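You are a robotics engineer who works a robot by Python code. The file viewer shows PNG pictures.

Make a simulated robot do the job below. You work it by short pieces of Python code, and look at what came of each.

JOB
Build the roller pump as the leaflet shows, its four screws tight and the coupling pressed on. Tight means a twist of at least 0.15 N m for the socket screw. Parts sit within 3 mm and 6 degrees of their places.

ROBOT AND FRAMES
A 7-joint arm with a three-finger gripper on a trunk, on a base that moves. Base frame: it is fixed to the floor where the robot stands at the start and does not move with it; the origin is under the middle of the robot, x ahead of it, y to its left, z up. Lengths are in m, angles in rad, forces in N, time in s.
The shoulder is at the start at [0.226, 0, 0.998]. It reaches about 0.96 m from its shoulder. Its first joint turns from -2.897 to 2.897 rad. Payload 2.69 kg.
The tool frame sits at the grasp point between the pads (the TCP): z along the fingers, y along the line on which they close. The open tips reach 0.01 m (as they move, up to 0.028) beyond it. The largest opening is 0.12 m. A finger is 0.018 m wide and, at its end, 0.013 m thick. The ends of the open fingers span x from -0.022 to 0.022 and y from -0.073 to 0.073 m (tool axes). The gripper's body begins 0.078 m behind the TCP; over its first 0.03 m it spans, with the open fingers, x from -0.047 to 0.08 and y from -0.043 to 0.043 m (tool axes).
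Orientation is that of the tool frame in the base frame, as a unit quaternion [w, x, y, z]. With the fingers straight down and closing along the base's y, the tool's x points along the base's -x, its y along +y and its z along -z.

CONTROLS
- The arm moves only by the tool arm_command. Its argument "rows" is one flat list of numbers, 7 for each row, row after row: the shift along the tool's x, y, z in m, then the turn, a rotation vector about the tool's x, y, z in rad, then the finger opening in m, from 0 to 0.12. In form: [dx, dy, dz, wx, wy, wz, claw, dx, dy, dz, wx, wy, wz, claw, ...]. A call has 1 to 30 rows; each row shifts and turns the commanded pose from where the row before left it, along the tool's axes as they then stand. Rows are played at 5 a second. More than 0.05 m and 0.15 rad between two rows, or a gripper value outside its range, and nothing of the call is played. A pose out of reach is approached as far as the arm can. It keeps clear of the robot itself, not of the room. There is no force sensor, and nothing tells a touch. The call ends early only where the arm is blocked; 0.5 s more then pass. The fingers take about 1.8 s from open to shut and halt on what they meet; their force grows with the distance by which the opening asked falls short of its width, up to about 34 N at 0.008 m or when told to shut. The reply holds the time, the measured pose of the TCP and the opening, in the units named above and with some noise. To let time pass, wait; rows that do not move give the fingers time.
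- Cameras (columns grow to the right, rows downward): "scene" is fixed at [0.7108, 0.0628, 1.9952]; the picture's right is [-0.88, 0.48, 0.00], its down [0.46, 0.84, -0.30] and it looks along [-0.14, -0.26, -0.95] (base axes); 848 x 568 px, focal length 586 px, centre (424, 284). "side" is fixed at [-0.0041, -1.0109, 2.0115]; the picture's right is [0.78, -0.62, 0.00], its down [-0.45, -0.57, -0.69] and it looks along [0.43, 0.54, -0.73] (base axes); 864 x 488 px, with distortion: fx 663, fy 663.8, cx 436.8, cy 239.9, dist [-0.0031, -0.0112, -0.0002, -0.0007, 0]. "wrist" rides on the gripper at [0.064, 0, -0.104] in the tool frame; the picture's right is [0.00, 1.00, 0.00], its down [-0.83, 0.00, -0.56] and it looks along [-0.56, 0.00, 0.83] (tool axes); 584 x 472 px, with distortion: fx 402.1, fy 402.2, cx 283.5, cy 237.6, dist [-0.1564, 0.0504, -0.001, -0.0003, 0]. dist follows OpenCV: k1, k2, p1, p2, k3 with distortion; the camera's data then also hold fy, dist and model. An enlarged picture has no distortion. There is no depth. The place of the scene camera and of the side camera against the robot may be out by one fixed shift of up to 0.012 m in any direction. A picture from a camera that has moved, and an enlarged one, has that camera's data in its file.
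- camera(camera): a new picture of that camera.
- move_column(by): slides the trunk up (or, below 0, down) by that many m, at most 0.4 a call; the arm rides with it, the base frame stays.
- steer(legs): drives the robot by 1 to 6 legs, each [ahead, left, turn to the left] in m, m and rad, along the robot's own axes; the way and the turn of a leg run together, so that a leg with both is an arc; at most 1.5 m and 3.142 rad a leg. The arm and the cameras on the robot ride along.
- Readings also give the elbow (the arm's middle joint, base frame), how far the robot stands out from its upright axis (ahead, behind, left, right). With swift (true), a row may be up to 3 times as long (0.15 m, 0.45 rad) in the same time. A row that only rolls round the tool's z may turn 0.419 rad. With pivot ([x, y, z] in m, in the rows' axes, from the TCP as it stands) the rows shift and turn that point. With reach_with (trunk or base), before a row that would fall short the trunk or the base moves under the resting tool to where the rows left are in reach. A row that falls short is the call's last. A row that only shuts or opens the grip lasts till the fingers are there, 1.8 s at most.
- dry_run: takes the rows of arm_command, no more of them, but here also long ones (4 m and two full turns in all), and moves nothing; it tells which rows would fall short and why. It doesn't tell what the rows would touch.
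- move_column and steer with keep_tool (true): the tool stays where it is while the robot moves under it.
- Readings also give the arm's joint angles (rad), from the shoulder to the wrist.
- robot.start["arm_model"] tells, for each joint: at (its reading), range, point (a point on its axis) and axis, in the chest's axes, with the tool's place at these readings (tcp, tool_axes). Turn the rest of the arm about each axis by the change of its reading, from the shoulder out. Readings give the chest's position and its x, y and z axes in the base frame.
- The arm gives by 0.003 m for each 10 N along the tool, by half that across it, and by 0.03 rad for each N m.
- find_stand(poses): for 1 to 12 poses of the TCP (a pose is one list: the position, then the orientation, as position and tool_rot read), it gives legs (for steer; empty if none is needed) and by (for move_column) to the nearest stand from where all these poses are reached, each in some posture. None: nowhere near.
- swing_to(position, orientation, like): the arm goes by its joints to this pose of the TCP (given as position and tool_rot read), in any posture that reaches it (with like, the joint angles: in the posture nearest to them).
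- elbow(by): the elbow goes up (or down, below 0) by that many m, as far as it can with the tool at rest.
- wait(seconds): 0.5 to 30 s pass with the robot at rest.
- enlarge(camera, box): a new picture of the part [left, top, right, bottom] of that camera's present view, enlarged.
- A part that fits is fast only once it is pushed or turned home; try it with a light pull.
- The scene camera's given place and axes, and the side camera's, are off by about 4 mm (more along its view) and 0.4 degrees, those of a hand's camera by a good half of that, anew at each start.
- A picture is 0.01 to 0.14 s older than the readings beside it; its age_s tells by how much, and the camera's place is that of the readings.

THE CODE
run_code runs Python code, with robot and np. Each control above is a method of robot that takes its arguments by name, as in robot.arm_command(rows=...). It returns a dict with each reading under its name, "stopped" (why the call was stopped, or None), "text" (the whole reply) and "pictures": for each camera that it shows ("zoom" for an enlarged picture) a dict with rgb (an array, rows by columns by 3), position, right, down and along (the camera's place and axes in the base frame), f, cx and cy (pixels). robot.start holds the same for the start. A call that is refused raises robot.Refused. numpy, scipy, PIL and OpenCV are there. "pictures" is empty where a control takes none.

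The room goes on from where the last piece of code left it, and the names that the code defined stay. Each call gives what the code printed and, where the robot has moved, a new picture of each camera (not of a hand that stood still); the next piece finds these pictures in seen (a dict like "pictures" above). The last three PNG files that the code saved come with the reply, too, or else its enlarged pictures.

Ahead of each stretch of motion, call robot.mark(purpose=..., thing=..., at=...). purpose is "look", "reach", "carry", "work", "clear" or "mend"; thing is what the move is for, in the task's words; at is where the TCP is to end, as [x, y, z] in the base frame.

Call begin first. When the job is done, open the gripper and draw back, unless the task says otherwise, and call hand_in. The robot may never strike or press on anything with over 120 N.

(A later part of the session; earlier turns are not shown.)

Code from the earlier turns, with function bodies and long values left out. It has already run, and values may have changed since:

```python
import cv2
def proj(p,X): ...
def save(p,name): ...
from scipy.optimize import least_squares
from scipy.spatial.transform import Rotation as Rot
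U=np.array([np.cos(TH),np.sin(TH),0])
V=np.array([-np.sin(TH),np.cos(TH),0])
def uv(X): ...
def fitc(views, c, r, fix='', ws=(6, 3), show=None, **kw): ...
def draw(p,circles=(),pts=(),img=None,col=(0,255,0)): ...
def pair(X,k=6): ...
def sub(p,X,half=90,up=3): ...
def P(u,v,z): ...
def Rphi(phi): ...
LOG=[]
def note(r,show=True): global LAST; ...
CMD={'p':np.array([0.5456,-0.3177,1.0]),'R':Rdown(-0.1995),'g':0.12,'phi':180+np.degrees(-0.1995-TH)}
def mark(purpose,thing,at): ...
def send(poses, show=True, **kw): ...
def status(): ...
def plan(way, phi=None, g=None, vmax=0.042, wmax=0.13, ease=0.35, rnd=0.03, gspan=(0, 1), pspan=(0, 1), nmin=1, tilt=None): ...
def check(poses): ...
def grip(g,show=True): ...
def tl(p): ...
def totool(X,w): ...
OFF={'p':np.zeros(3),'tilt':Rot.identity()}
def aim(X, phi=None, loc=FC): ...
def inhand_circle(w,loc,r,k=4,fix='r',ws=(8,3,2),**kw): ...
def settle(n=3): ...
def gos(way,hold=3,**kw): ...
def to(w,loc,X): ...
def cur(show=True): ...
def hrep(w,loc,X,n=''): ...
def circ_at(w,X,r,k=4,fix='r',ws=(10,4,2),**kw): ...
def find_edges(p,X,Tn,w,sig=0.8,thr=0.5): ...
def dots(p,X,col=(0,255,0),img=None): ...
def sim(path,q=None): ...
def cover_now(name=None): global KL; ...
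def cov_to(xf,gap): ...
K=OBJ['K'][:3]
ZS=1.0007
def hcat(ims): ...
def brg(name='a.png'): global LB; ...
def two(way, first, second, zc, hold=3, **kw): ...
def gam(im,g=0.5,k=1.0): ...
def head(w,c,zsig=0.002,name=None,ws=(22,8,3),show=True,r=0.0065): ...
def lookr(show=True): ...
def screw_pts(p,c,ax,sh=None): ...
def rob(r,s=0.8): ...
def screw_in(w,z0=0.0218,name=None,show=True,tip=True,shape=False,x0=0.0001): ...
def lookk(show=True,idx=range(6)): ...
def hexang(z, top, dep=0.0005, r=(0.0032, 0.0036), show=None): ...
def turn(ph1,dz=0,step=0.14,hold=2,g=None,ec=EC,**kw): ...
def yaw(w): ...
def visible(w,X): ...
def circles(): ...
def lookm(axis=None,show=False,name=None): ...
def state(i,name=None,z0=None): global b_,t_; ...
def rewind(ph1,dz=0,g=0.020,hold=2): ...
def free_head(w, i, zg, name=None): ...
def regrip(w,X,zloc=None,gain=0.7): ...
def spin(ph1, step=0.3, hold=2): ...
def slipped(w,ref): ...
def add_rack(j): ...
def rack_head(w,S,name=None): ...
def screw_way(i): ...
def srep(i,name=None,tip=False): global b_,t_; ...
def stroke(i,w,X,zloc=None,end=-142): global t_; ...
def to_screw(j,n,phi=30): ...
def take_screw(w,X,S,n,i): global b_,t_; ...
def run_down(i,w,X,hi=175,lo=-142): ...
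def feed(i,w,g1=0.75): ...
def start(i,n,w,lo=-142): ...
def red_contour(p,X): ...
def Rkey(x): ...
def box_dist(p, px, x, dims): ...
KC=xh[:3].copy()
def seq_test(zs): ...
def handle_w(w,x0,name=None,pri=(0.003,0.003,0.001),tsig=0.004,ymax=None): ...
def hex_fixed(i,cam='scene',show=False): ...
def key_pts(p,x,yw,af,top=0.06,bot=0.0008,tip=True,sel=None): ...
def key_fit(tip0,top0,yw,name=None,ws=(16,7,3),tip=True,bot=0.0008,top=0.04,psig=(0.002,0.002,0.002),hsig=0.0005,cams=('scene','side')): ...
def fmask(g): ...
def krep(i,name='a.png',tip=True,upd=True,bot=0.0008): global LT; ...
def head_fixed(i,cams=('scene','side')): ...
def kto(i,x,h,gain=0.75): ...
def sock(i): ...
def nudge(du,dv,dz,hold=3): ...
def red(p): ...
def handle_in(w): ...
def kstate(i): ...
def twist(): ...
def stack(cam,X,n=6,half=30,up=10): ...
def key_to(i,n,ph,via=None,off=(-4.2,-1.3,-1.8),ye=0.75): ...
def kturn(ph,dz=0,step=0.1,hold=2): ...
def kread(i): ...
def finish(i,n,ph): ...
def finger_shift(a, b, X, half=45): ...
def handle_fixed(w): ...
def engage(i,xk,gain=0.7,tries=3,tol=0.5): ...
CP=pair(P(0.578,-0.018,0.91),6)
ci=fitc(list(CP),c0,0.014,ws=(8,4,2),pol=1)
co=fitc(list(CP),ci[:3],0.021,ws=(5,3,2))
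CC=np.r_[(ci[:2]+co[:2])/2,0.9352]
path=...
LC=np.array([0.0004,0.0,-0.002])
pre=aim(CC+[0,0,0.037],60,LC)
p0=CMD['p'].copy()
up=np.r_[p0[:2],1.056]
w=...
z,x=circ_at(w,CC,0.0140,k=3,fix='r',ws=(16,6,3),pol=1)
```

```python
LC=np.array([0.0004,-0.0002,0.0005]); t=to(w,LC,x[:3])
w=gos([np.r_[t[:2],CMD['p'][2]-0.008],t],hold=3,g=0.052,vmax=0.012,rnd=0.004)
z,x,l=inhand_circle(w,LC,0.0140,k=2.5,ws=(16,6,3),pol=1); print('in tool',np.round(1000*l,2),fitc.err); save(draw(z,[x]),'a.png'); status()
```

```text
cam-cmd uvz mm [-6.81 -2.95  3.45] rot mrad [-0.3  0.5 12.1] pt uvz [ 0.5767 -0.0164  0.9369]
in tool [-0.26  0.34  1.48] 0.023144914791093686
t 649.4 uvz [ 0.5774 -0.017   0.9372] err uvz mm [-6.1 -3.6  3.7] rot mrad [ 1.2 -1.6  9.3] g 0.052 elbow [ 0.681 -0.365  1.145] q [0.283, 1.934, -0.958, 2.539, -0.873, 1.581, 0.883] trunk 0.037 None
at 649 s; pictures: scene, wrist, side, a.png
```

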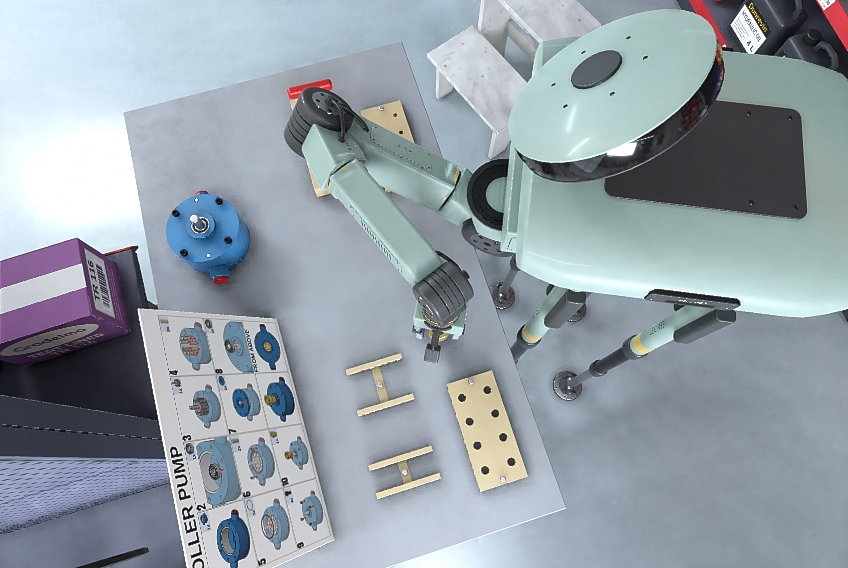

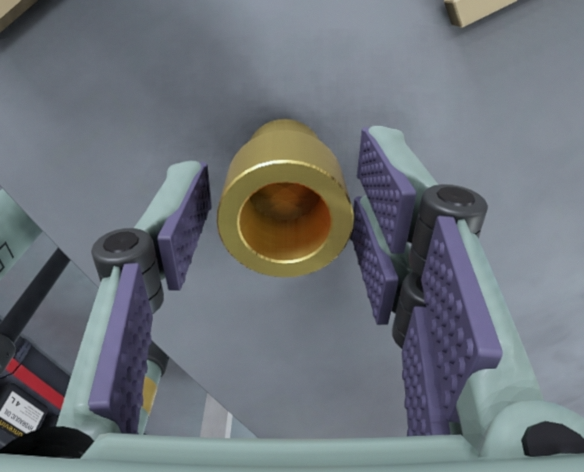

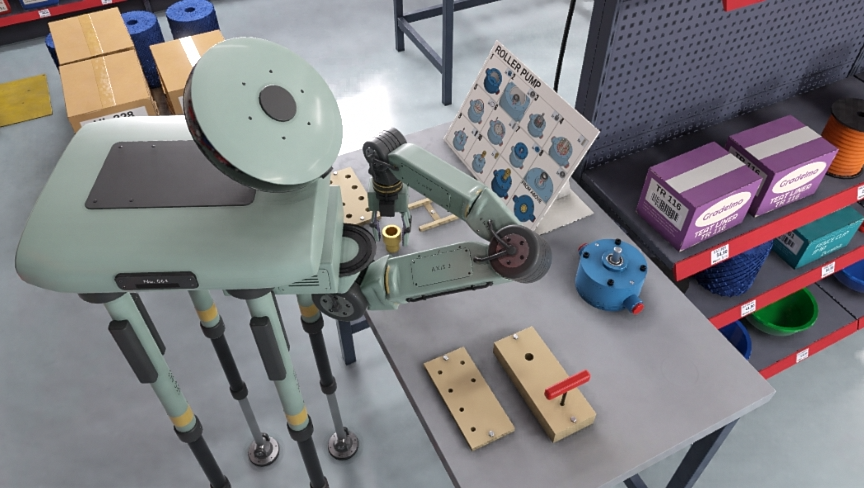

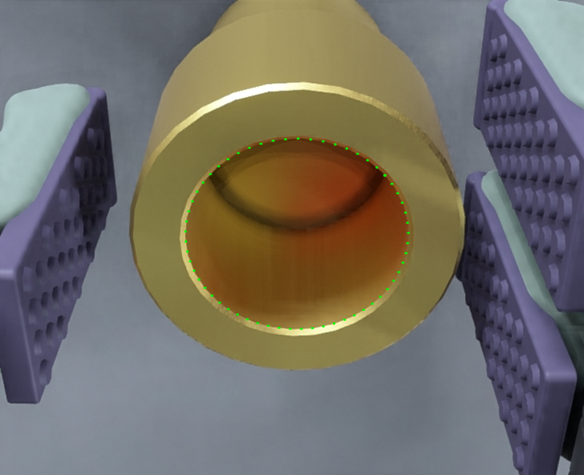

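```python
grip(0.028,False); settle(1); print('grip',LAST['grip_width'])
w=cur(False); z,x,LC=inhand_circle(w,l,0.0140,k=2.5,ws=(10,5,3),pol=1); print('in tool',np.round(1000*LC,2),fitc.err)
OFF['p']=(-4.5*U-0.8*V+np.array([0,0,2.0]))/1000; pre=aim(np.r_[K[:2],ZS+0.056+0.015],90,LC); p0=CMD['p'].copy()
mark('carry','coupling',aim(np.r_[K[:2],ZS+0.056-0.01],90,LC))
w=gos([p0+[0,0,0.06],np.r_[(0.6*p0+0.4*pre)[:2],pre[2]+0.006],pre+[0,0,0.006],pre],phi=90,rnd=[0.035,0.08,0.006],vmax=0.03,hold=4)
w=lookm(show=True); z,x,l=inhand_circle(w,LC,0.0140,k=2.5,ws=(16,6,3),pol=1); print('in tool',np.round(1000*l,2),fitc.err); hrep(w,l,np.r_[K[:2],ZS+0.056]); status()
ps=pair(x[:3]-[0,0,0.04]); save(hcat([draw(z,[x])]+[sub(p,x[:3]-[0,0,0.04],160,1.5)['rgb'] for p in ps]),'a.png')
```

```text
grip 0.0412
in tool [-0.19 -0.13  1.49] 0.03079260067702025
cam-cmd uvz mm [-5.11 -1.67  3.47] rot mrad [ 0.7 -4.1  7.7] pt uvz [ 0.9515 -0.3382  1.0747]
n 182 med 0.27 dt [ 0.3  -0.79 -1.18] dw [-0.3 -1.7  0.3] sd [0.17 0.2  0.08 1.68 1.31 1.82]
in tool [0.01 0.01 4.23] 0.03235035233182821
 held - target uvz mm [-0.   -1.39 12.54]
t 656.0 uvz [ 0.9529 -0.3388  1.0743] err uvz mm [-3.7 -2.3  3.1] rot mrad [ 2.1 -6.9  6.6] g 0.0412 elbow [ 0.635 -0.412  1.151] q [0.504, 1.972, -1.255, 1.15, -1.3, 1.998, -1.243] trunk 0.037 None
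at 656 s; pictures: scene, wrist, side, a.png
```

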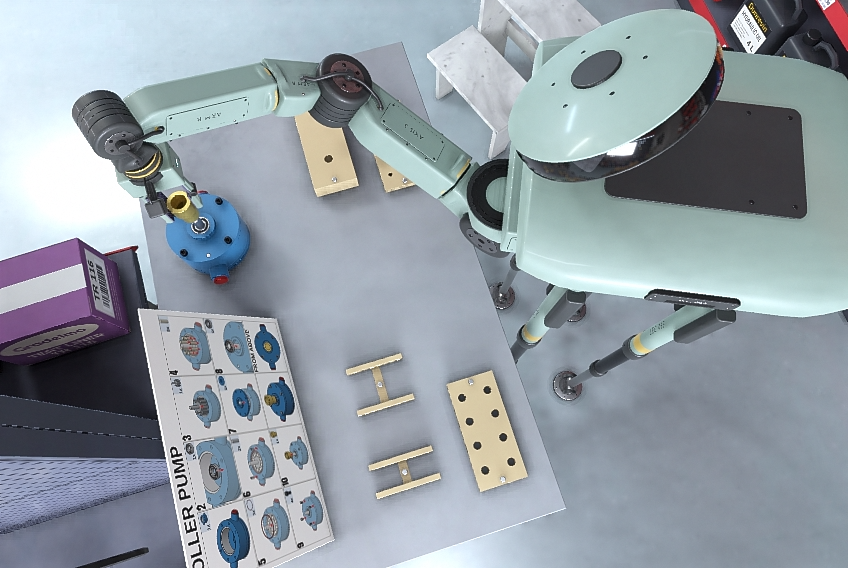

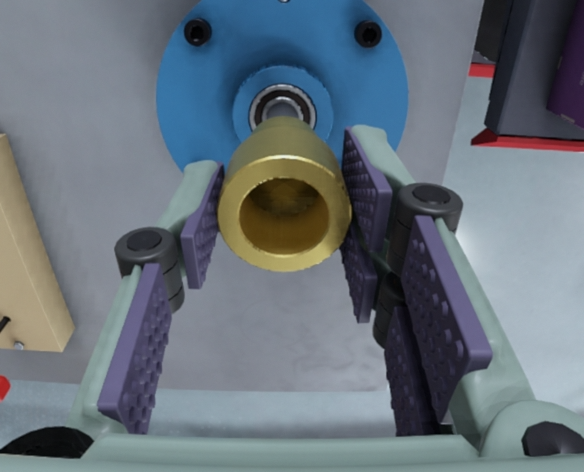

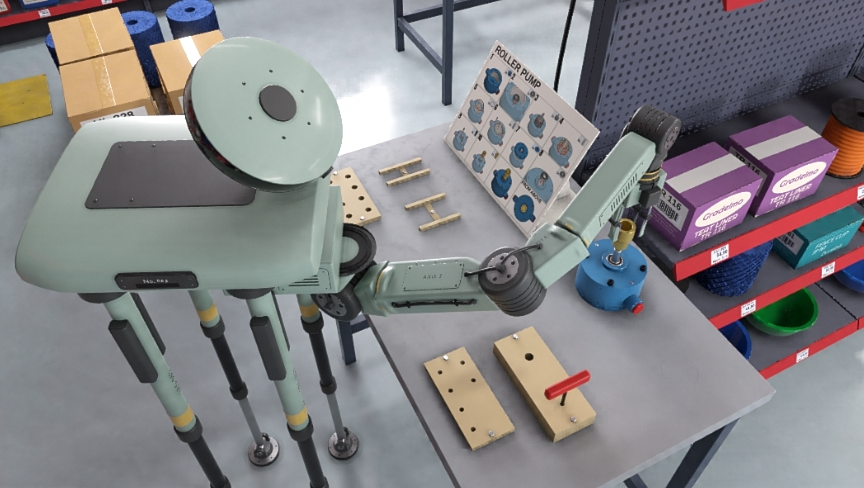

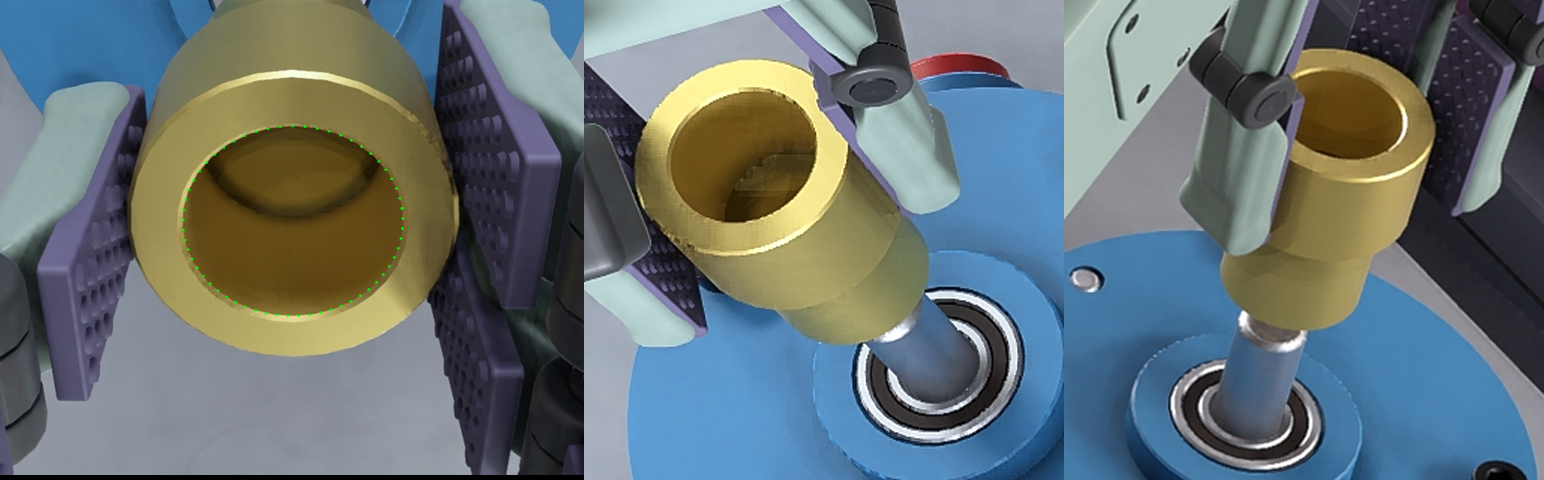

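```python
CS=np.array([0.021,0.026,0.016,0.056])
def cp_pts(p,x,sh):
    M=Rot.from_rotvec([x[3],x[4],0]).as_matrix(); ax=M[:,2]; c=np.array(x[:3]); r1,h1,r2,h2=sh
    d=p['position']-c; el=d@ax; d=d-ax*el; D=np.linalg.norm(d); e1=d/D; e2=np.cross(ax,e1); X=[];Tn=[]
    def arc(cc,r_,ts):
        for t in ts: X.append(cc+r_*(np.cos(t)*e1+np.sin(t)*e2)); Tn.append(-np.sin(t)*e1+np.cos(t)*e2)
    arc(c-ax*0.0006,r1,np.pi+np.linspace(-1.4,1.4,36)); arc(c-ax*h1,r1,np.linspace(-1.4,1.4,36)); arc(c-ax*h2,r2,np.linspace(-1.4,1.4,36))
    for sg in (1,-1):
        for s in np.linspace(0.002,h1-0.001,12): X.append(c-ax*s+r1*sg*e2); Tn.append(ax)
        for s in np.linspace(min(h1+0.0137*el/D,h2-0.004),h2-0.001,10): X.append(c-ax*s+r2*sg*e2); Tn.append(ax)
    return np.array(X),np.array(Tn)
def cp_fit(x0,ps=None,name=None,ws=(12,6,3),shape=False,tsig=0.03):
    ps=ps or pair(x0[:3]-[0,0,0.028]); ps=[sub(p,x0[:3]-[0,0,0.028],120,2.5) for p in ps]; x=np.r_[x0[:5],CS] if shape else np.array(x0[:5]); S=lambda y: y[5:] if shape else CS
    for w_ in ws:
        E=[find_edges(p,*cp_pts(p,x,S(x)),w_,sig=1.5,thr=0.25) for p in ps]
        dd=lambda y:[np.sum((proj(p,cp_pts(p,y,S(y))[0])-e)*n,1)[ok] for p,(e,n,ok) in zip(ps,E)]
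        x=least_squares(lambda y:np.r_[rob(np.concatenate(dd(y)),0.7 if w_<10 else 2.0),(y[:3]-x0[:3])/0.004,(y[3:5]-x0[3:5])/tsig],x,x_scale=1e-3).x
    cp_fit.inl=[int((np.abs(d)<1.2).sum()) for d in dd(x)]; cp_fit.ims=[dots(p,cp_pts(p,x,S(x))[0]) for p in ps]
    if name: save(hcat(cp_fit.ims),name)
    return x
def cp_bot(x): return x[:3]-Rot.from_rotvec([x[3],x[4],0]).apply([0,0,0.056])
xs=cp_fit(np.r_[CC,0,0],CP,'b.png',shape=True,tsig=0.0001); print(np.round(np.r_[uv(xs[:3]),xs[2]],4),np.round(1000*xs[5:],2),cp_fit.inl); CS=xs[5:].copy()
def crep(name='a.png',l0=None):
    global LC
    w=lookm(); z,x,LC=inhand_circle(w,LC if l0 is None else l0,0.0140,k=2.5,ws=(14,6,3),pol=1); xc=cp_fit(np.r_[x[:3],0,0],name=name); B=cp_bot(xc)-np.r_[K[:2],ZS]; T=xc[:3]-K
    print('bottom vs shaft top',np.round(1000*np.r_[uv(B),B[2]],2),'top uv',np.round(1000*uv(T),2),'gap to bearing',round(1000*(cp_bot(xc)[2]-0.9673),2),cp_fit.inl,'| wrist top',np.round(1000*np.r_[uv(x[:3]-K),x[2]-xc[2]],2),'in hand',np.round(1000*LC,2),'off',np.round(1000*np.r_[uv(OFF['p']),OFF['p'][2]],2))
    return w,xc
w,xc=crep(l0=l)
```

```text
[ 0.5779 -0.0176  0.9355] [20.83 26.64 15.86 55.51] [73, 132]
bottom vs shaft top [ 0.29 -0.64 13.75] top uv [ 0.37 -0.82] gap to bearing 47.15 [113, 103] | wrist top [ 0.02 -1.43 -1.21] in hand [0.01 0.01 4.23] off [-4.65 -2.43  2.28]
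at 656 s; pictures: b.png, a.png
```

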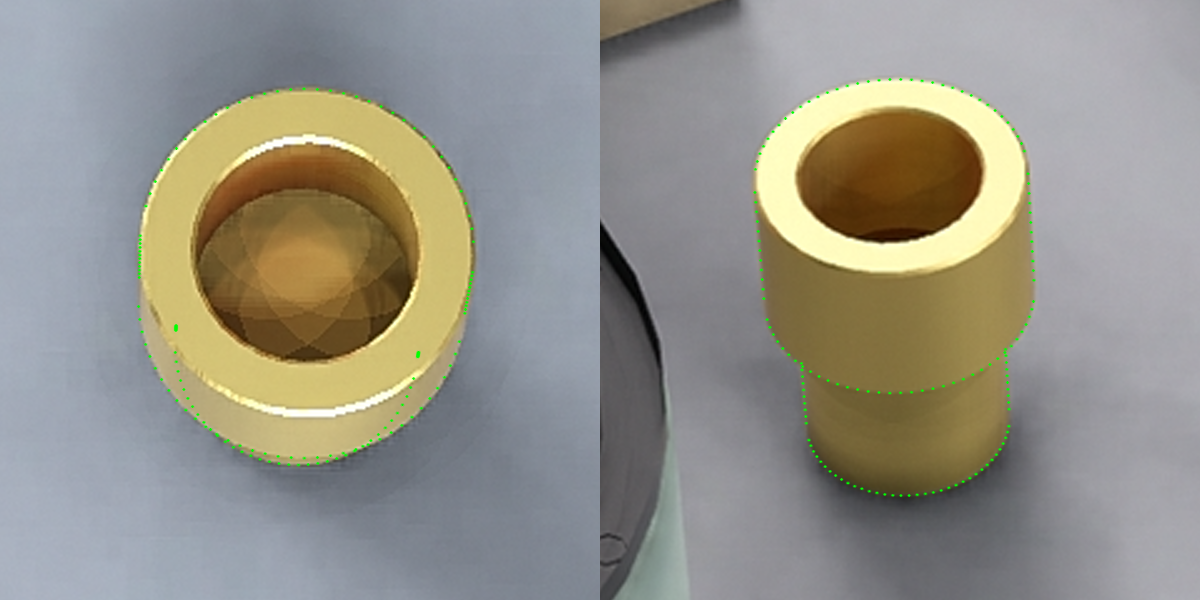

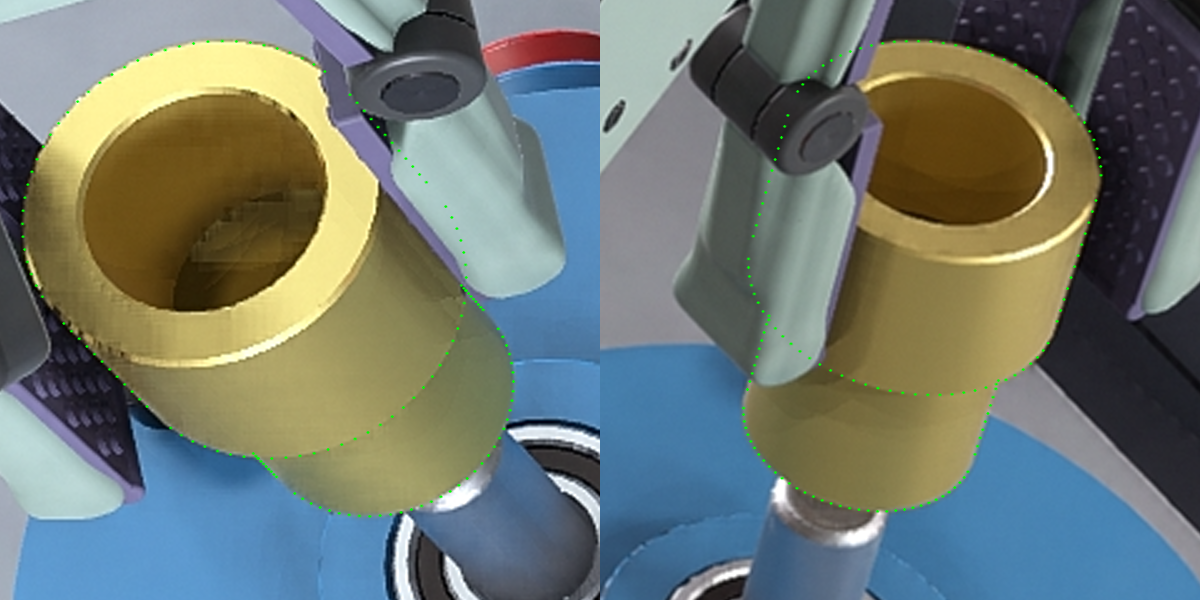

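```python
d=np.r_[K[:2]-0.0001*U[:2],ZS]-cp_bot(xc); d[:2]*=0.7; t=CMD['p']+d
gos([t+[0,0,0.005],t-[0,0,0.0005]],hold=2,vmax=0.005,rnd=0.002); w,xc=crep()
B=cp_bot(xc)-np.r_[K[:2]-0.0001*U[:2],ZS]
if np.linalg.norm(B[:2])<0.001:
    d=-B*[0.5,0.5,1]; gos([CMD['p']+d-[0,0,0.009]],hold=2,vmax=0.003); w,xc=crep()
status()
```

```text
cam-cmd uvz mm [-4.78  0.03  2.55] rot mrad [ 0.2 -6.9  7.9] pt uvz [ 0.9515 -0.3361  1.0595]
bottom vs shaft top [ 0.26  0.77 -0.36] top uv [0.34 0.56] gap to bearing 33.04 [119, 99] | wrist top [-0.07  0.09 -1.26] in hand [0.02 0.01 4.2 ] off [-4.47 -1.36  2.34]
cam-cmd uvz mm [-3.66 -1.34  3.6 ] rot mrad [ 0.1 -4.6 11.1] pt uvz [ 0.9525 -0.3378  1.0519]
bottom vs shaft top [-0.25 -0.08 -8.4 ] top uv [-0.17 -0.14] gap to bearing 25.0 [111, 106] | wrist top [-0.36 -0.58 -1.26] in hand [0.12 0.01 4.13] off [-4.57 -1.74  2.86]
t 659.0 uvz [ 0.9517 -0.3363  1.0529] err uvz mm [-4.5  0.2  4.6] rot mrad [ 0.6 -5.6  6.6] g 0.0412 elbow [ 0.635 -0.421  1.141] q [0.529, 1.939, -1.264, 1.215, -1.307, 1.965, -1.216] trunk 0.037 None
at 659 s; pictures: scene, wrist, side, a.png
```

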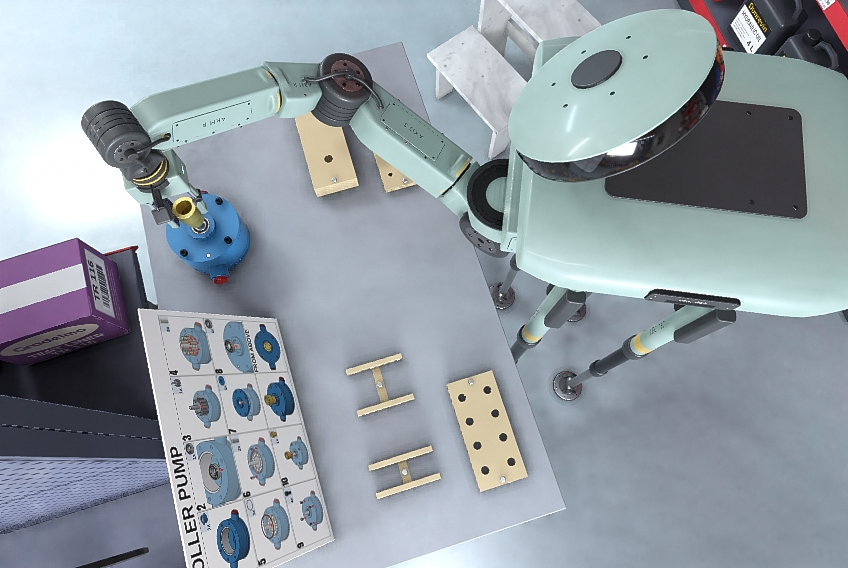

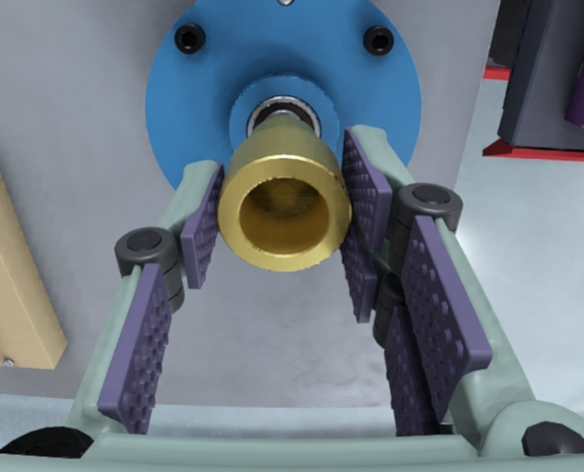

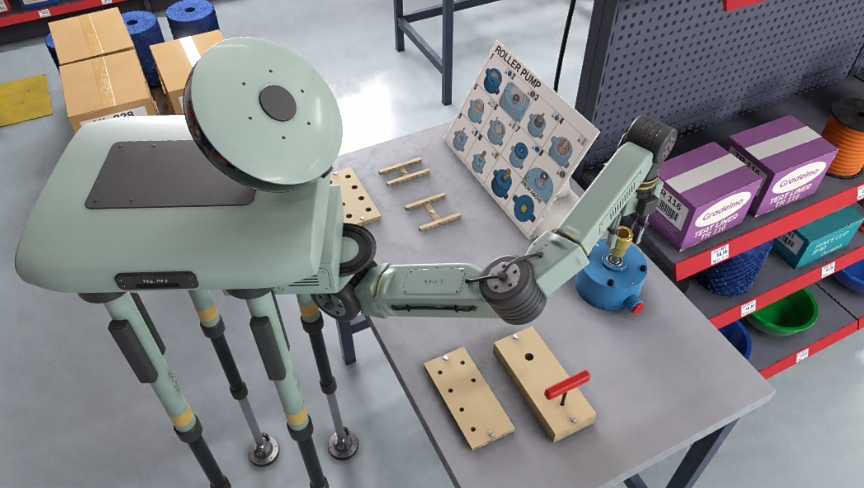

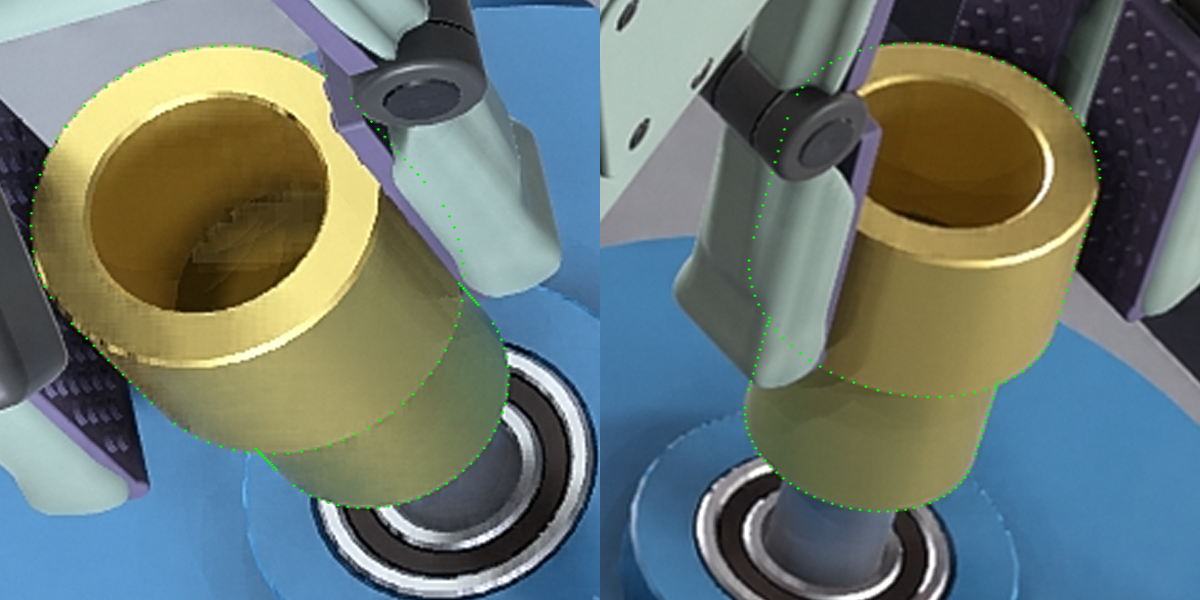

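```python
mark('work','coupling',CMD['p']+OFF['p']-[0,0,0.018])
for k,dz in enumerate((0.008,0.005,0.004,0.004)):
    z0=xc[2]; gos([CMD['p']-[0,0,dz]],hold=2,vmax=0.003); w,xc=crep()
    if z0-xc[2]<dz*0.6: break
status()
```

```text
cam-cmd uvz mm [-5.78 -1.79  3.71] rot mrad [-0.1 -5.2 10.7] pt uvz [ 0.9504 -0.3383  1.044 ]
bottom vs shaft top [ -0.31  -0.12 -15.71] top uv [-0.31 -0.21] gap to bearing 17.69 [114, 105] | wrist top [-0.38 -0.53 -1.23] in hand [0.13 0.01 4.11] off [-4.6  -1.7   3.58]
cam-cmd uvz mm [-4.58 -0.85  8.55] rot mrad [-2.2 -5.7 10. ] pt uvz [ 0.9516 -0.3373  1.0438]
bottom vs shaft top [ -0.25  -0.11 -17.37] top uv [-0.28 -0.14] gap to bearing 16.03 [116, 109] | wrist top [-0.43 -0.33 -0.98] in hand [0.17 0.01 4.03] off [-4.65 -1.53  7.08]
t 661.2 uvz [ 0.9514 -0.3382  1.0455] err uvz mm [-4.7 -1.7 10.2] rot mrad [ 0.8 -8.4  5.3] g 0.0412 elbow [ 0.63  -0.423  1.133] q [0.538, 1.925, -1.269, 1.237, -1.312, 1.951, -1.21] trunk 0.037 None
at 661 s; pictures: scene, wrist, side, a.png
```

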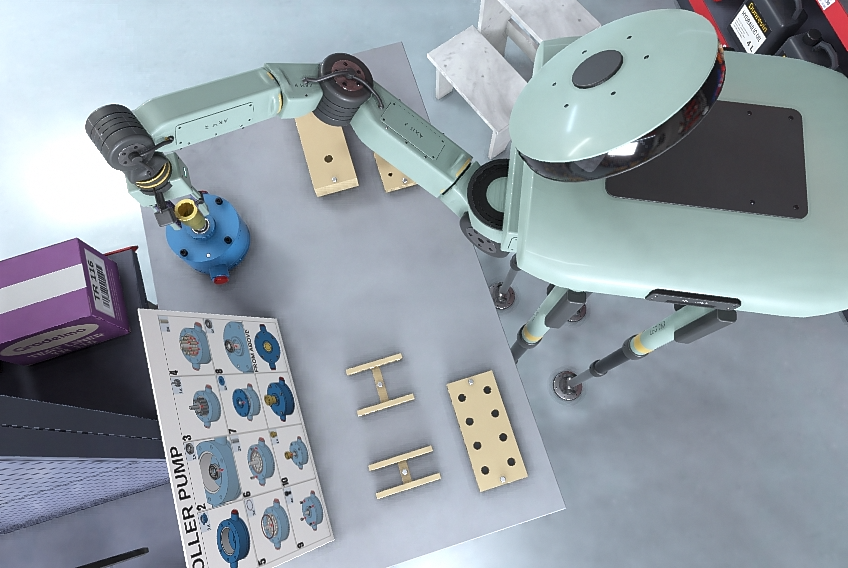

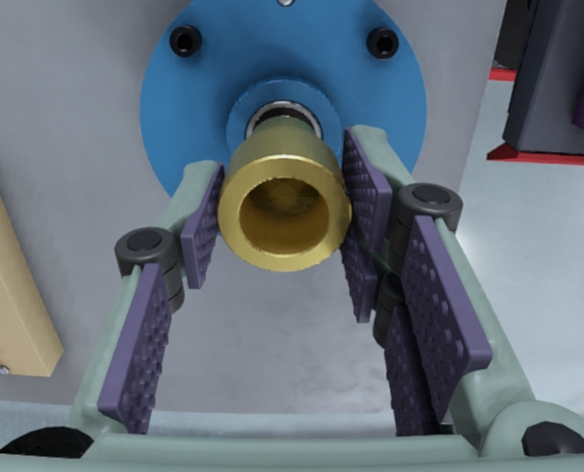

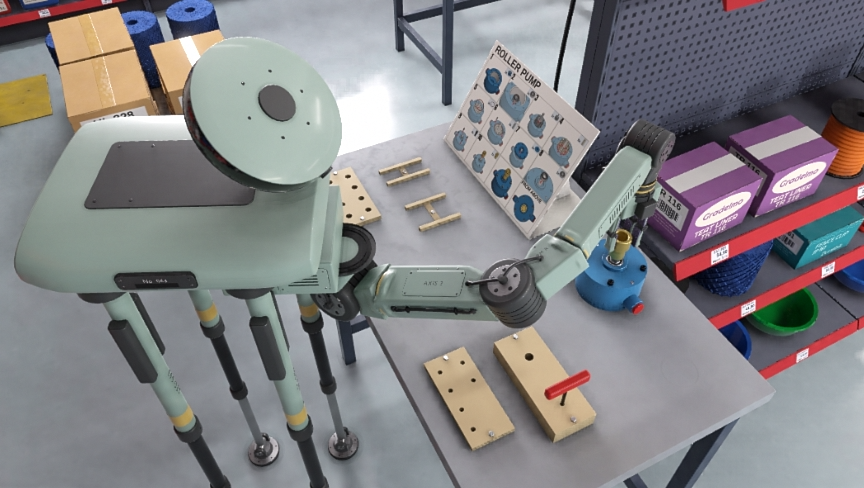

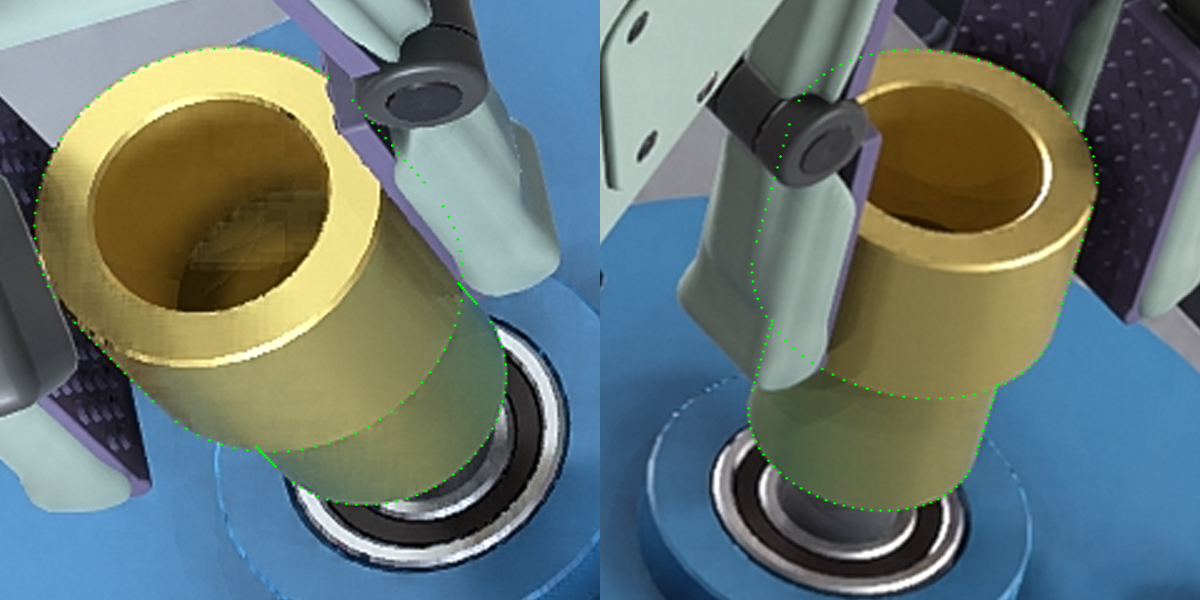

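```python
for k in range(5):
    z0=xc[2]; l0=LC[2]; gos([CMD['p']-[0,0,0.005]],hold=2,vmax=0.0025); w,xc=crep(); F=(OFF['p'][2]-0.0023)/0.0003
    print('   advance',round(1000*(z0-xc[2]),2),'force',round(F),'slip',round(1000*(l0-LC[2]),2),LAST['stopped'])
    if z0-xc[2]<0.0006 or F>55 or l0-LC[2]>0.002 or LAST['stopped']: break
status()
```

```text
cam-cmd uvz mm [-4.27 -1.    7.89] rot mrad [-1.4 -5.1 10.3] pt uvz [ 0.9519 -0.3375  1.0382]
bottom vs shaft top [ -0.27  -0.11 -21.75] top uv [-0.21  0.15] gap to bearing 11.65 [108, 110] | wrist top [-0.37 -0.1  -0.94] in hand [0.34 0.01 3.86] off [-4.58 -1.47  7.57]
   advance 4.39 force 18 slip 0.17 None
cam-cmd uvz mm [-5.23 -0.43  8.09] rot mrad [-4.4 -7.8  9.6] pt uvz [ 0.9509 -0.3369  1.0334]
bottom vs shaft top [ -0.3   -0.08 -26.31] top uv [-0.37  0.17] gap to bearing 7.09 [103, 96] | wrist top [-0.43 -0.19 -1.08] in hand [0.32 0.01 3.89] off [-4.65 -1.55  7.9 ]
   advance 4.56 force 19 slip -0.03 None
cam-cmd uvz mm [-4.69 -0.84 12.12] rot mrad [ -4.7 -11.7   9. ] pt uvz [ 0.9515 -0.3373  1.0324]
bottom vs shaft top [ -0.33  -0.08 -26.33] top uv [-0.33  0.16] gap to bearing 7.07 [107, 89] | wrist top [-0.46 -0.15 -0.98] in hand [0.15 0.11 2.14] off [-4.78 -1.34 11.22]
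   advance 0.02 force 30 slip 1.75 None
t 665.1 uvz [ 0.9519 -0.3364  1.0331] err uvz mm [-4.3  0.1 12.8] rot mrad [ -1.7 -11.5   3.8] g 0.0412 elbow [ 0.628 -0.425  1.127] q [0.55, 1.909, -1.274, 1.271, -1.321, 1.93, -1.196] trunk 0.037 None
at 665 s; pictures: scene, wrist, side, a.png
```

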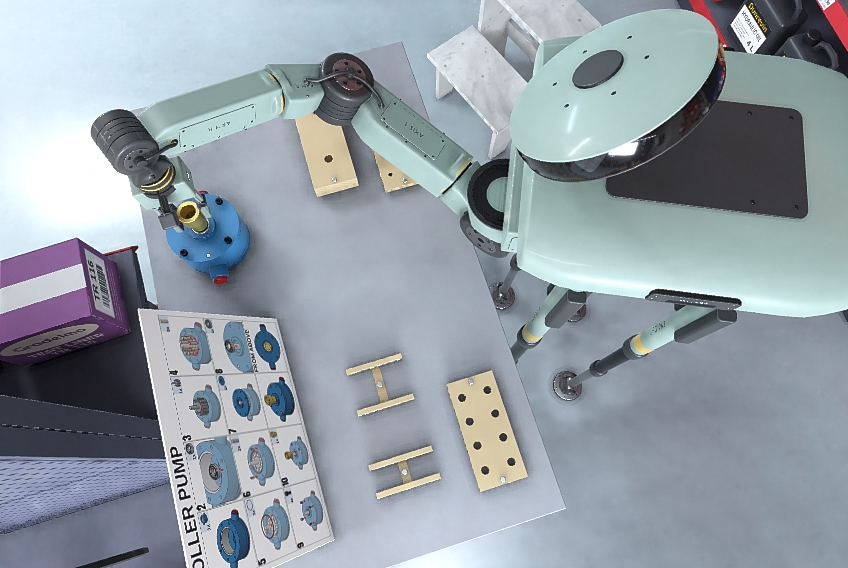

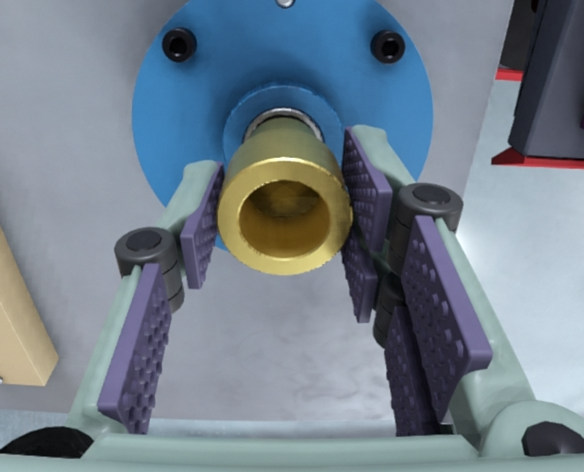

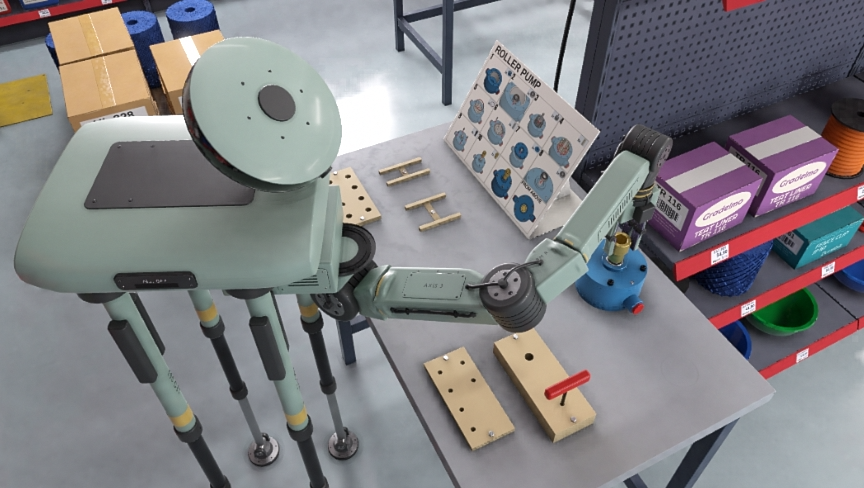

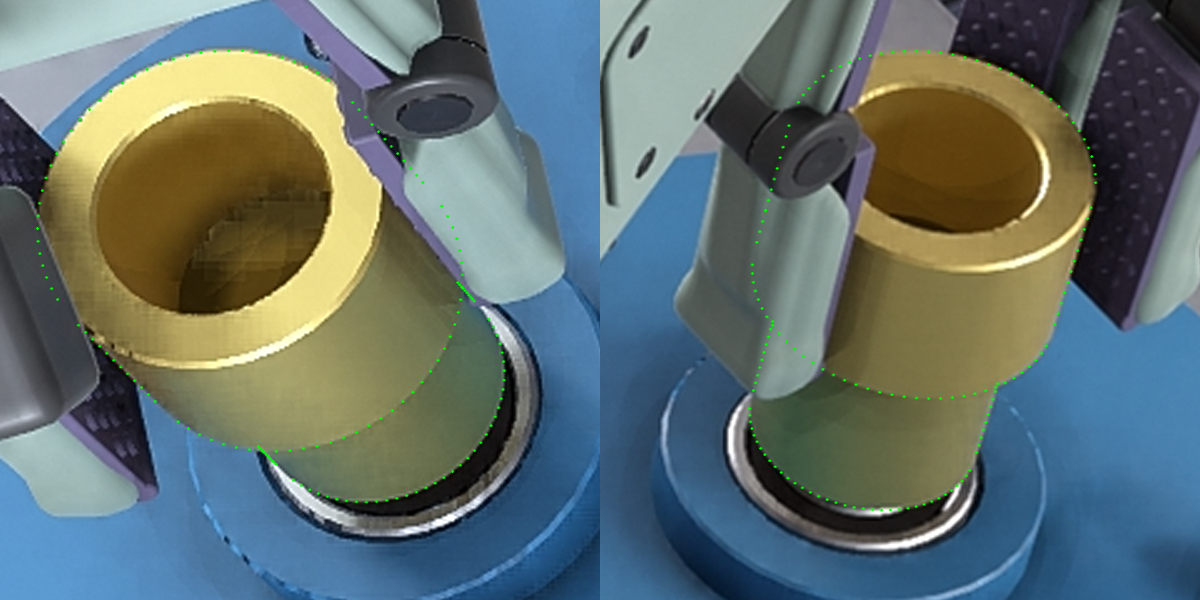

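```python
print(CMD, OFF)
status()
```

```text
{'p': array([ 0.8699, -0.5204,  1.0203]), 'R': Rotation.from_matrix(array([[ 0.1994,  0.9799, -0.    ],
                            [ 0.9799, -0.1994,  0.    ],
                            [ 0.    , -0.    , -1.    ]])), 'g': np.float64(0.028), 'phi': 90} {'p': array([-0.005 , -0.0004,  0.0112]), 'tilt': Rotation.from_matrix(array([[1., 0., 0.],
                            [0., 1., 0.],
                            [0., 0., 1.]])), 'er': array([-0.007 , -0.0105,  0.009 ])}
t 665.1 uvz [ 0.9519 -0.3364  1.0331] err uvz mm [-4.3  0.1 12.8] rot mrad [ -1.7 -11.5   3.8] g 0.0412 elbow [ 0.628 -0.425  1.127] q [0.55, 1.909, -1.274, 1.271, -1.321, 1.93, -1.196] trunk 0.037 None
at 665 s; pictures: none, as the robot has not moved
```

```python
p0=CMD['p'].copy()
mark('work','coupling',p0+np.array([-0.005,-0.0004,0.0023+0.0115]))
send([(p0+np.array([0,0,dz]),CMD['R'],CMD['g']) for dz in (0.003,0.007,0.010,0.0115,0.0115,0.0115)],True)
w,xc=crep()
```

```text
t 666.4 uvz [ 0.9516 -0.3377  1.0332] err uvz mm [-4.5 -1.2  1.4] rot mrad [2.8 0.3 6.6] g 0.0412 elbow [ 0.631 -0.426  1.13 ] q [0.541, 1.911, -1.278, 1.251, -1.316, 1.943, -1.204] trunk 0.037 None
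bottom vs shaft top [  0.32  -0.41 -26.29] top uv [ 0.96 -0.5 ] gap to bearing 7.11 [103, 97] | wrist top [ 0.76 -1.2  -1.39] in hand [-0.01  0.04  2.38] off [-3.46 -2.25 -0.4 ]
at 666 s; pictures: scene, wrist, side, a.png
```

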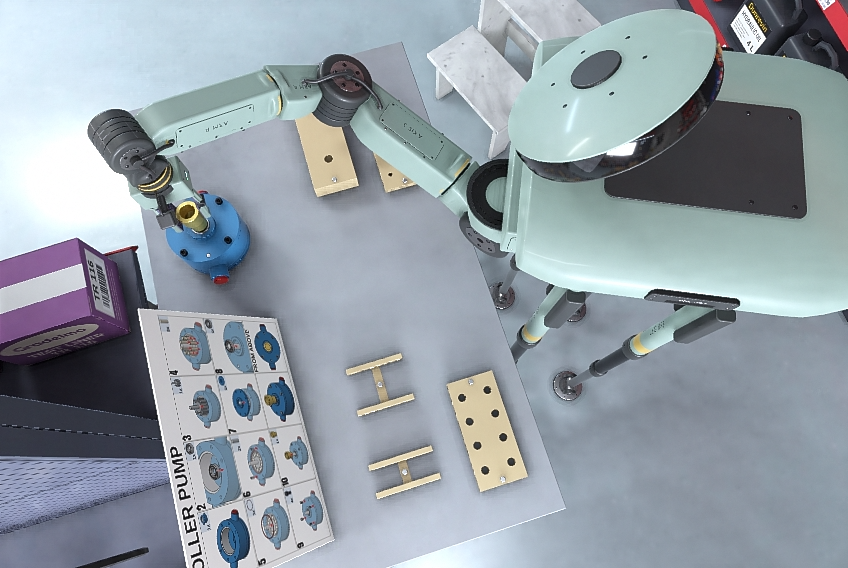

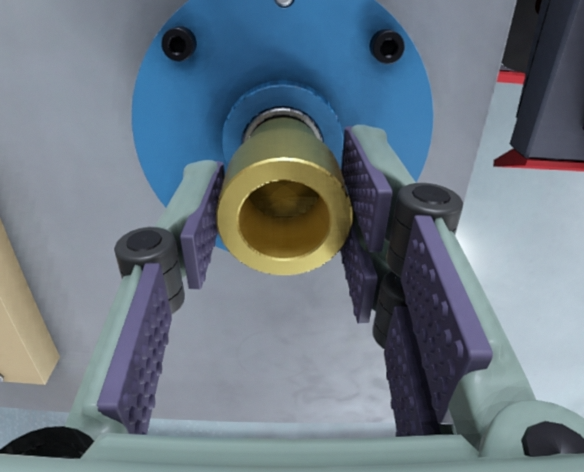

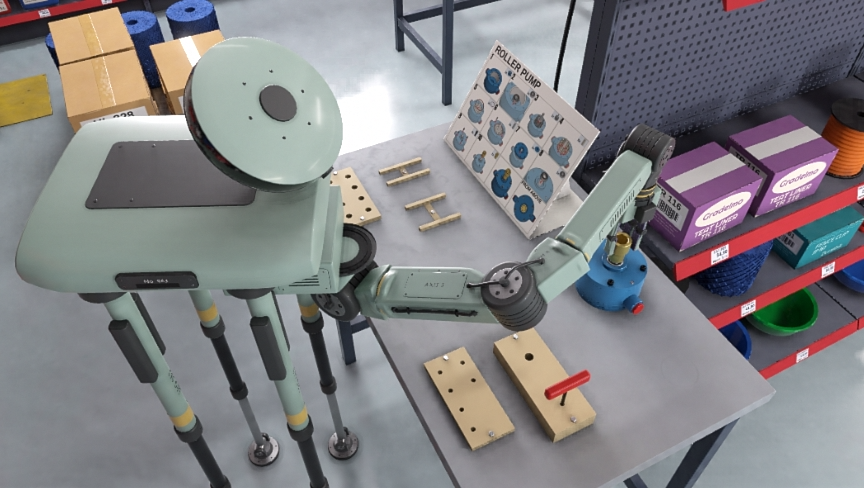

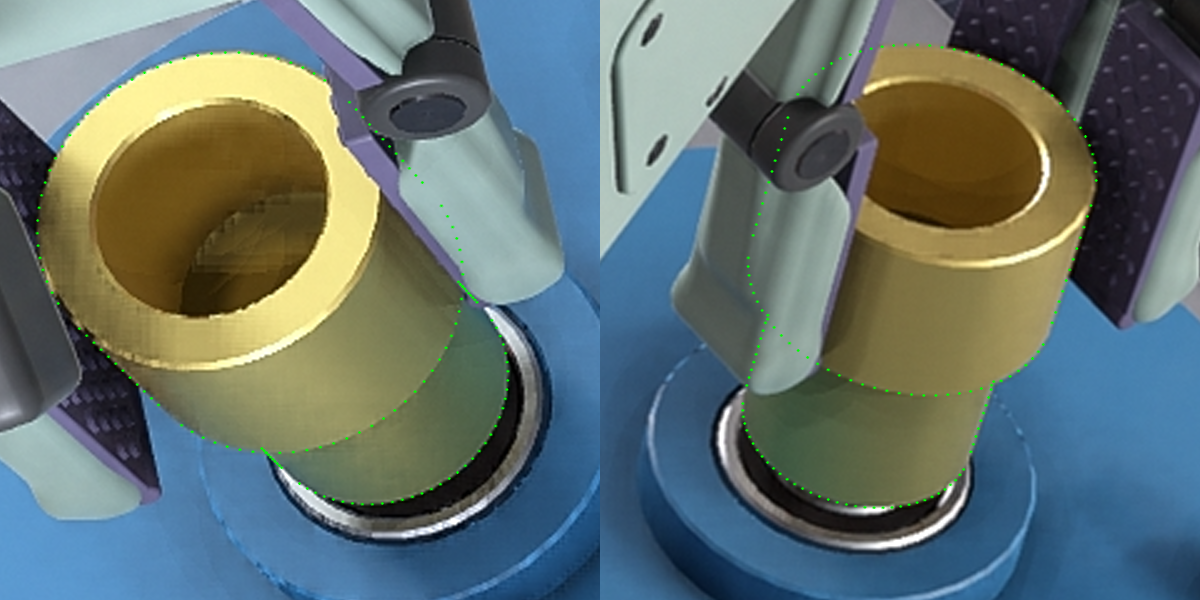

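```python
pend=P(0.80,-0.335,1.12)
way=[CMD['p']+np.array([0,0,0.075]),pend]
poses,_=plan(way,g=0.08,rnd=0.03)
print(check(poses))
mark('clear','coupling',pend)
grip(0.060,False)
gos(way,g=0.08,rnd=0.025,hold=0,show=True)
```

```text
every row is in reach
t 669.6 uvz [ 0.7966 -0.3371  1.1247] err uvz mm [-3.4 -2.1  4.7] rot mrad [-2.8 -0.3  5.3] g 0.0804 elbow [ 0.502 -0.461  1.187] q [0.939, 2.063, -1.035, 1.609, -1.0, 2.018, -1.073] trunk 0.037 None
cam-cmd uvz mm [-4.8  -2.59  2.36] rot mrad [-5.6 -0.5 11.9] pt uvz [ 0.7952 -0.3376  1.1224]
at 670 s; pictures: scene, wrist, side
```

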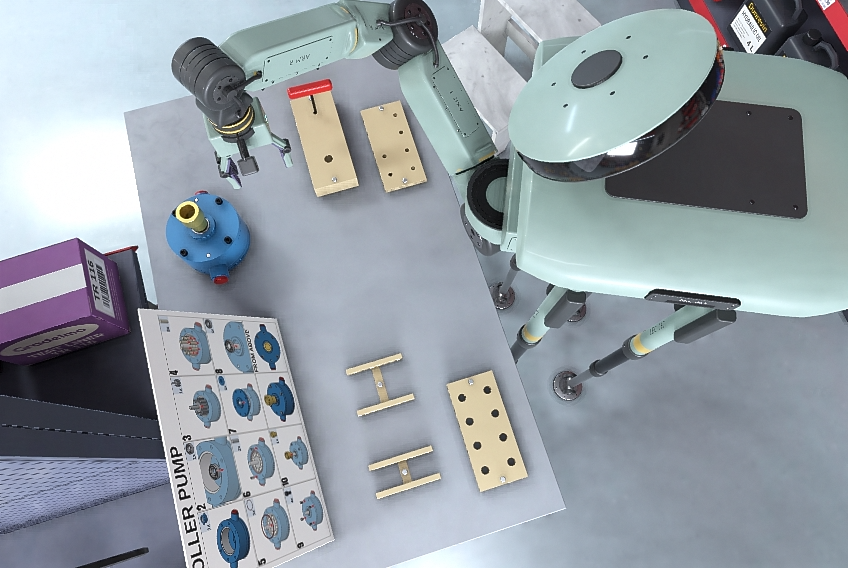

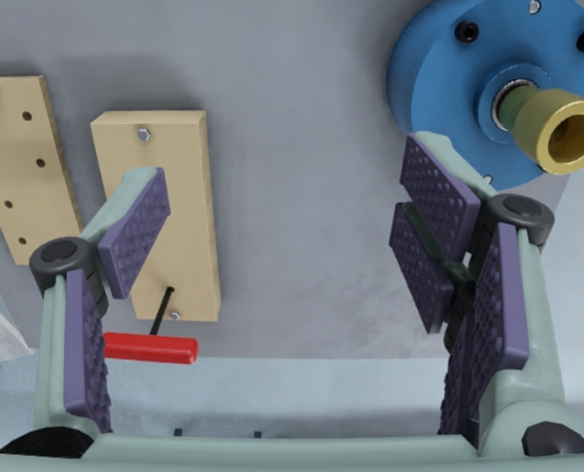

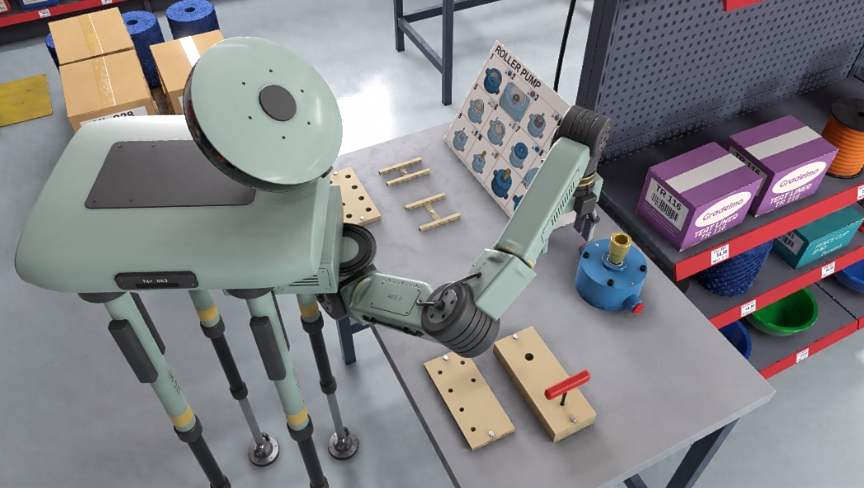

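```python
xc=cp_fit(xc,name='a.png'); B=cp_bot(xc)-np.r_[K[:2],ZS]
print('bottom vs shaft top',np.round(1000*np.r_[uv(B),B[2]],2),'top uv',np.round(1000*uv(xc[:3]-K),2),'gap',round(1000*(cp_bot(xc)[2]-0.9673),2),'tilt deg',np.round(np.degrees(xc[3:5]),2),cp_fit.inl)
for i in (1,2,4,5):
    try: print(i, head_fixed(i))
    except Exception as e: print(i,'err',e)
a=robot.enlarge(camera='scene',box=[150,175,270,295])['pictures']['zoom']['rgb']
b=robot.enlarge(camera='side',box=[555,215,670,325])['pictures']['zoom']['rgb']
c=robot.enlarge(camera='scene',box=[225,310,325,480])['pictures']['zoom']['rgb']
def rs(x,h=700): return cv2.resize(x,(int(x.shape[1]*h/x.shape[0]),h),interpolation=cv2.INTER_CUBIC)
save(np.hstack([rs(a),rs(b)]),'b.png')
save(cv2.resize(np.ascontiguousarray(np.rot90(c,-1)),None,fx=1.5,fy=1.5,interpolation=cv2.INTER_CUBIC),'c.png')
```

```text
bottom vs shaft top [  0.17  -0.35 -26.27] top uv [ 0.7  -0.44] gap 7.13 tilt deg [0.2  0.51] [126, 103]
1 [-0.08  0.08  7.8 ] 136
1 [ 0.8152 -0.5535  0.9651]
2 [0.03 0.11 7.65] 125
2 [ 0.8322 -0.4703  0.9649]
4 [-0.16  0.28  8.06] 76
4 [ 0.9153 -0.4871  0.9654]
5 [-0.14 -0.01  7.86] 114
5 [ 0.8983 -0.5704  0.9652]
at 670 s; pictures: a.png, c.png
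```

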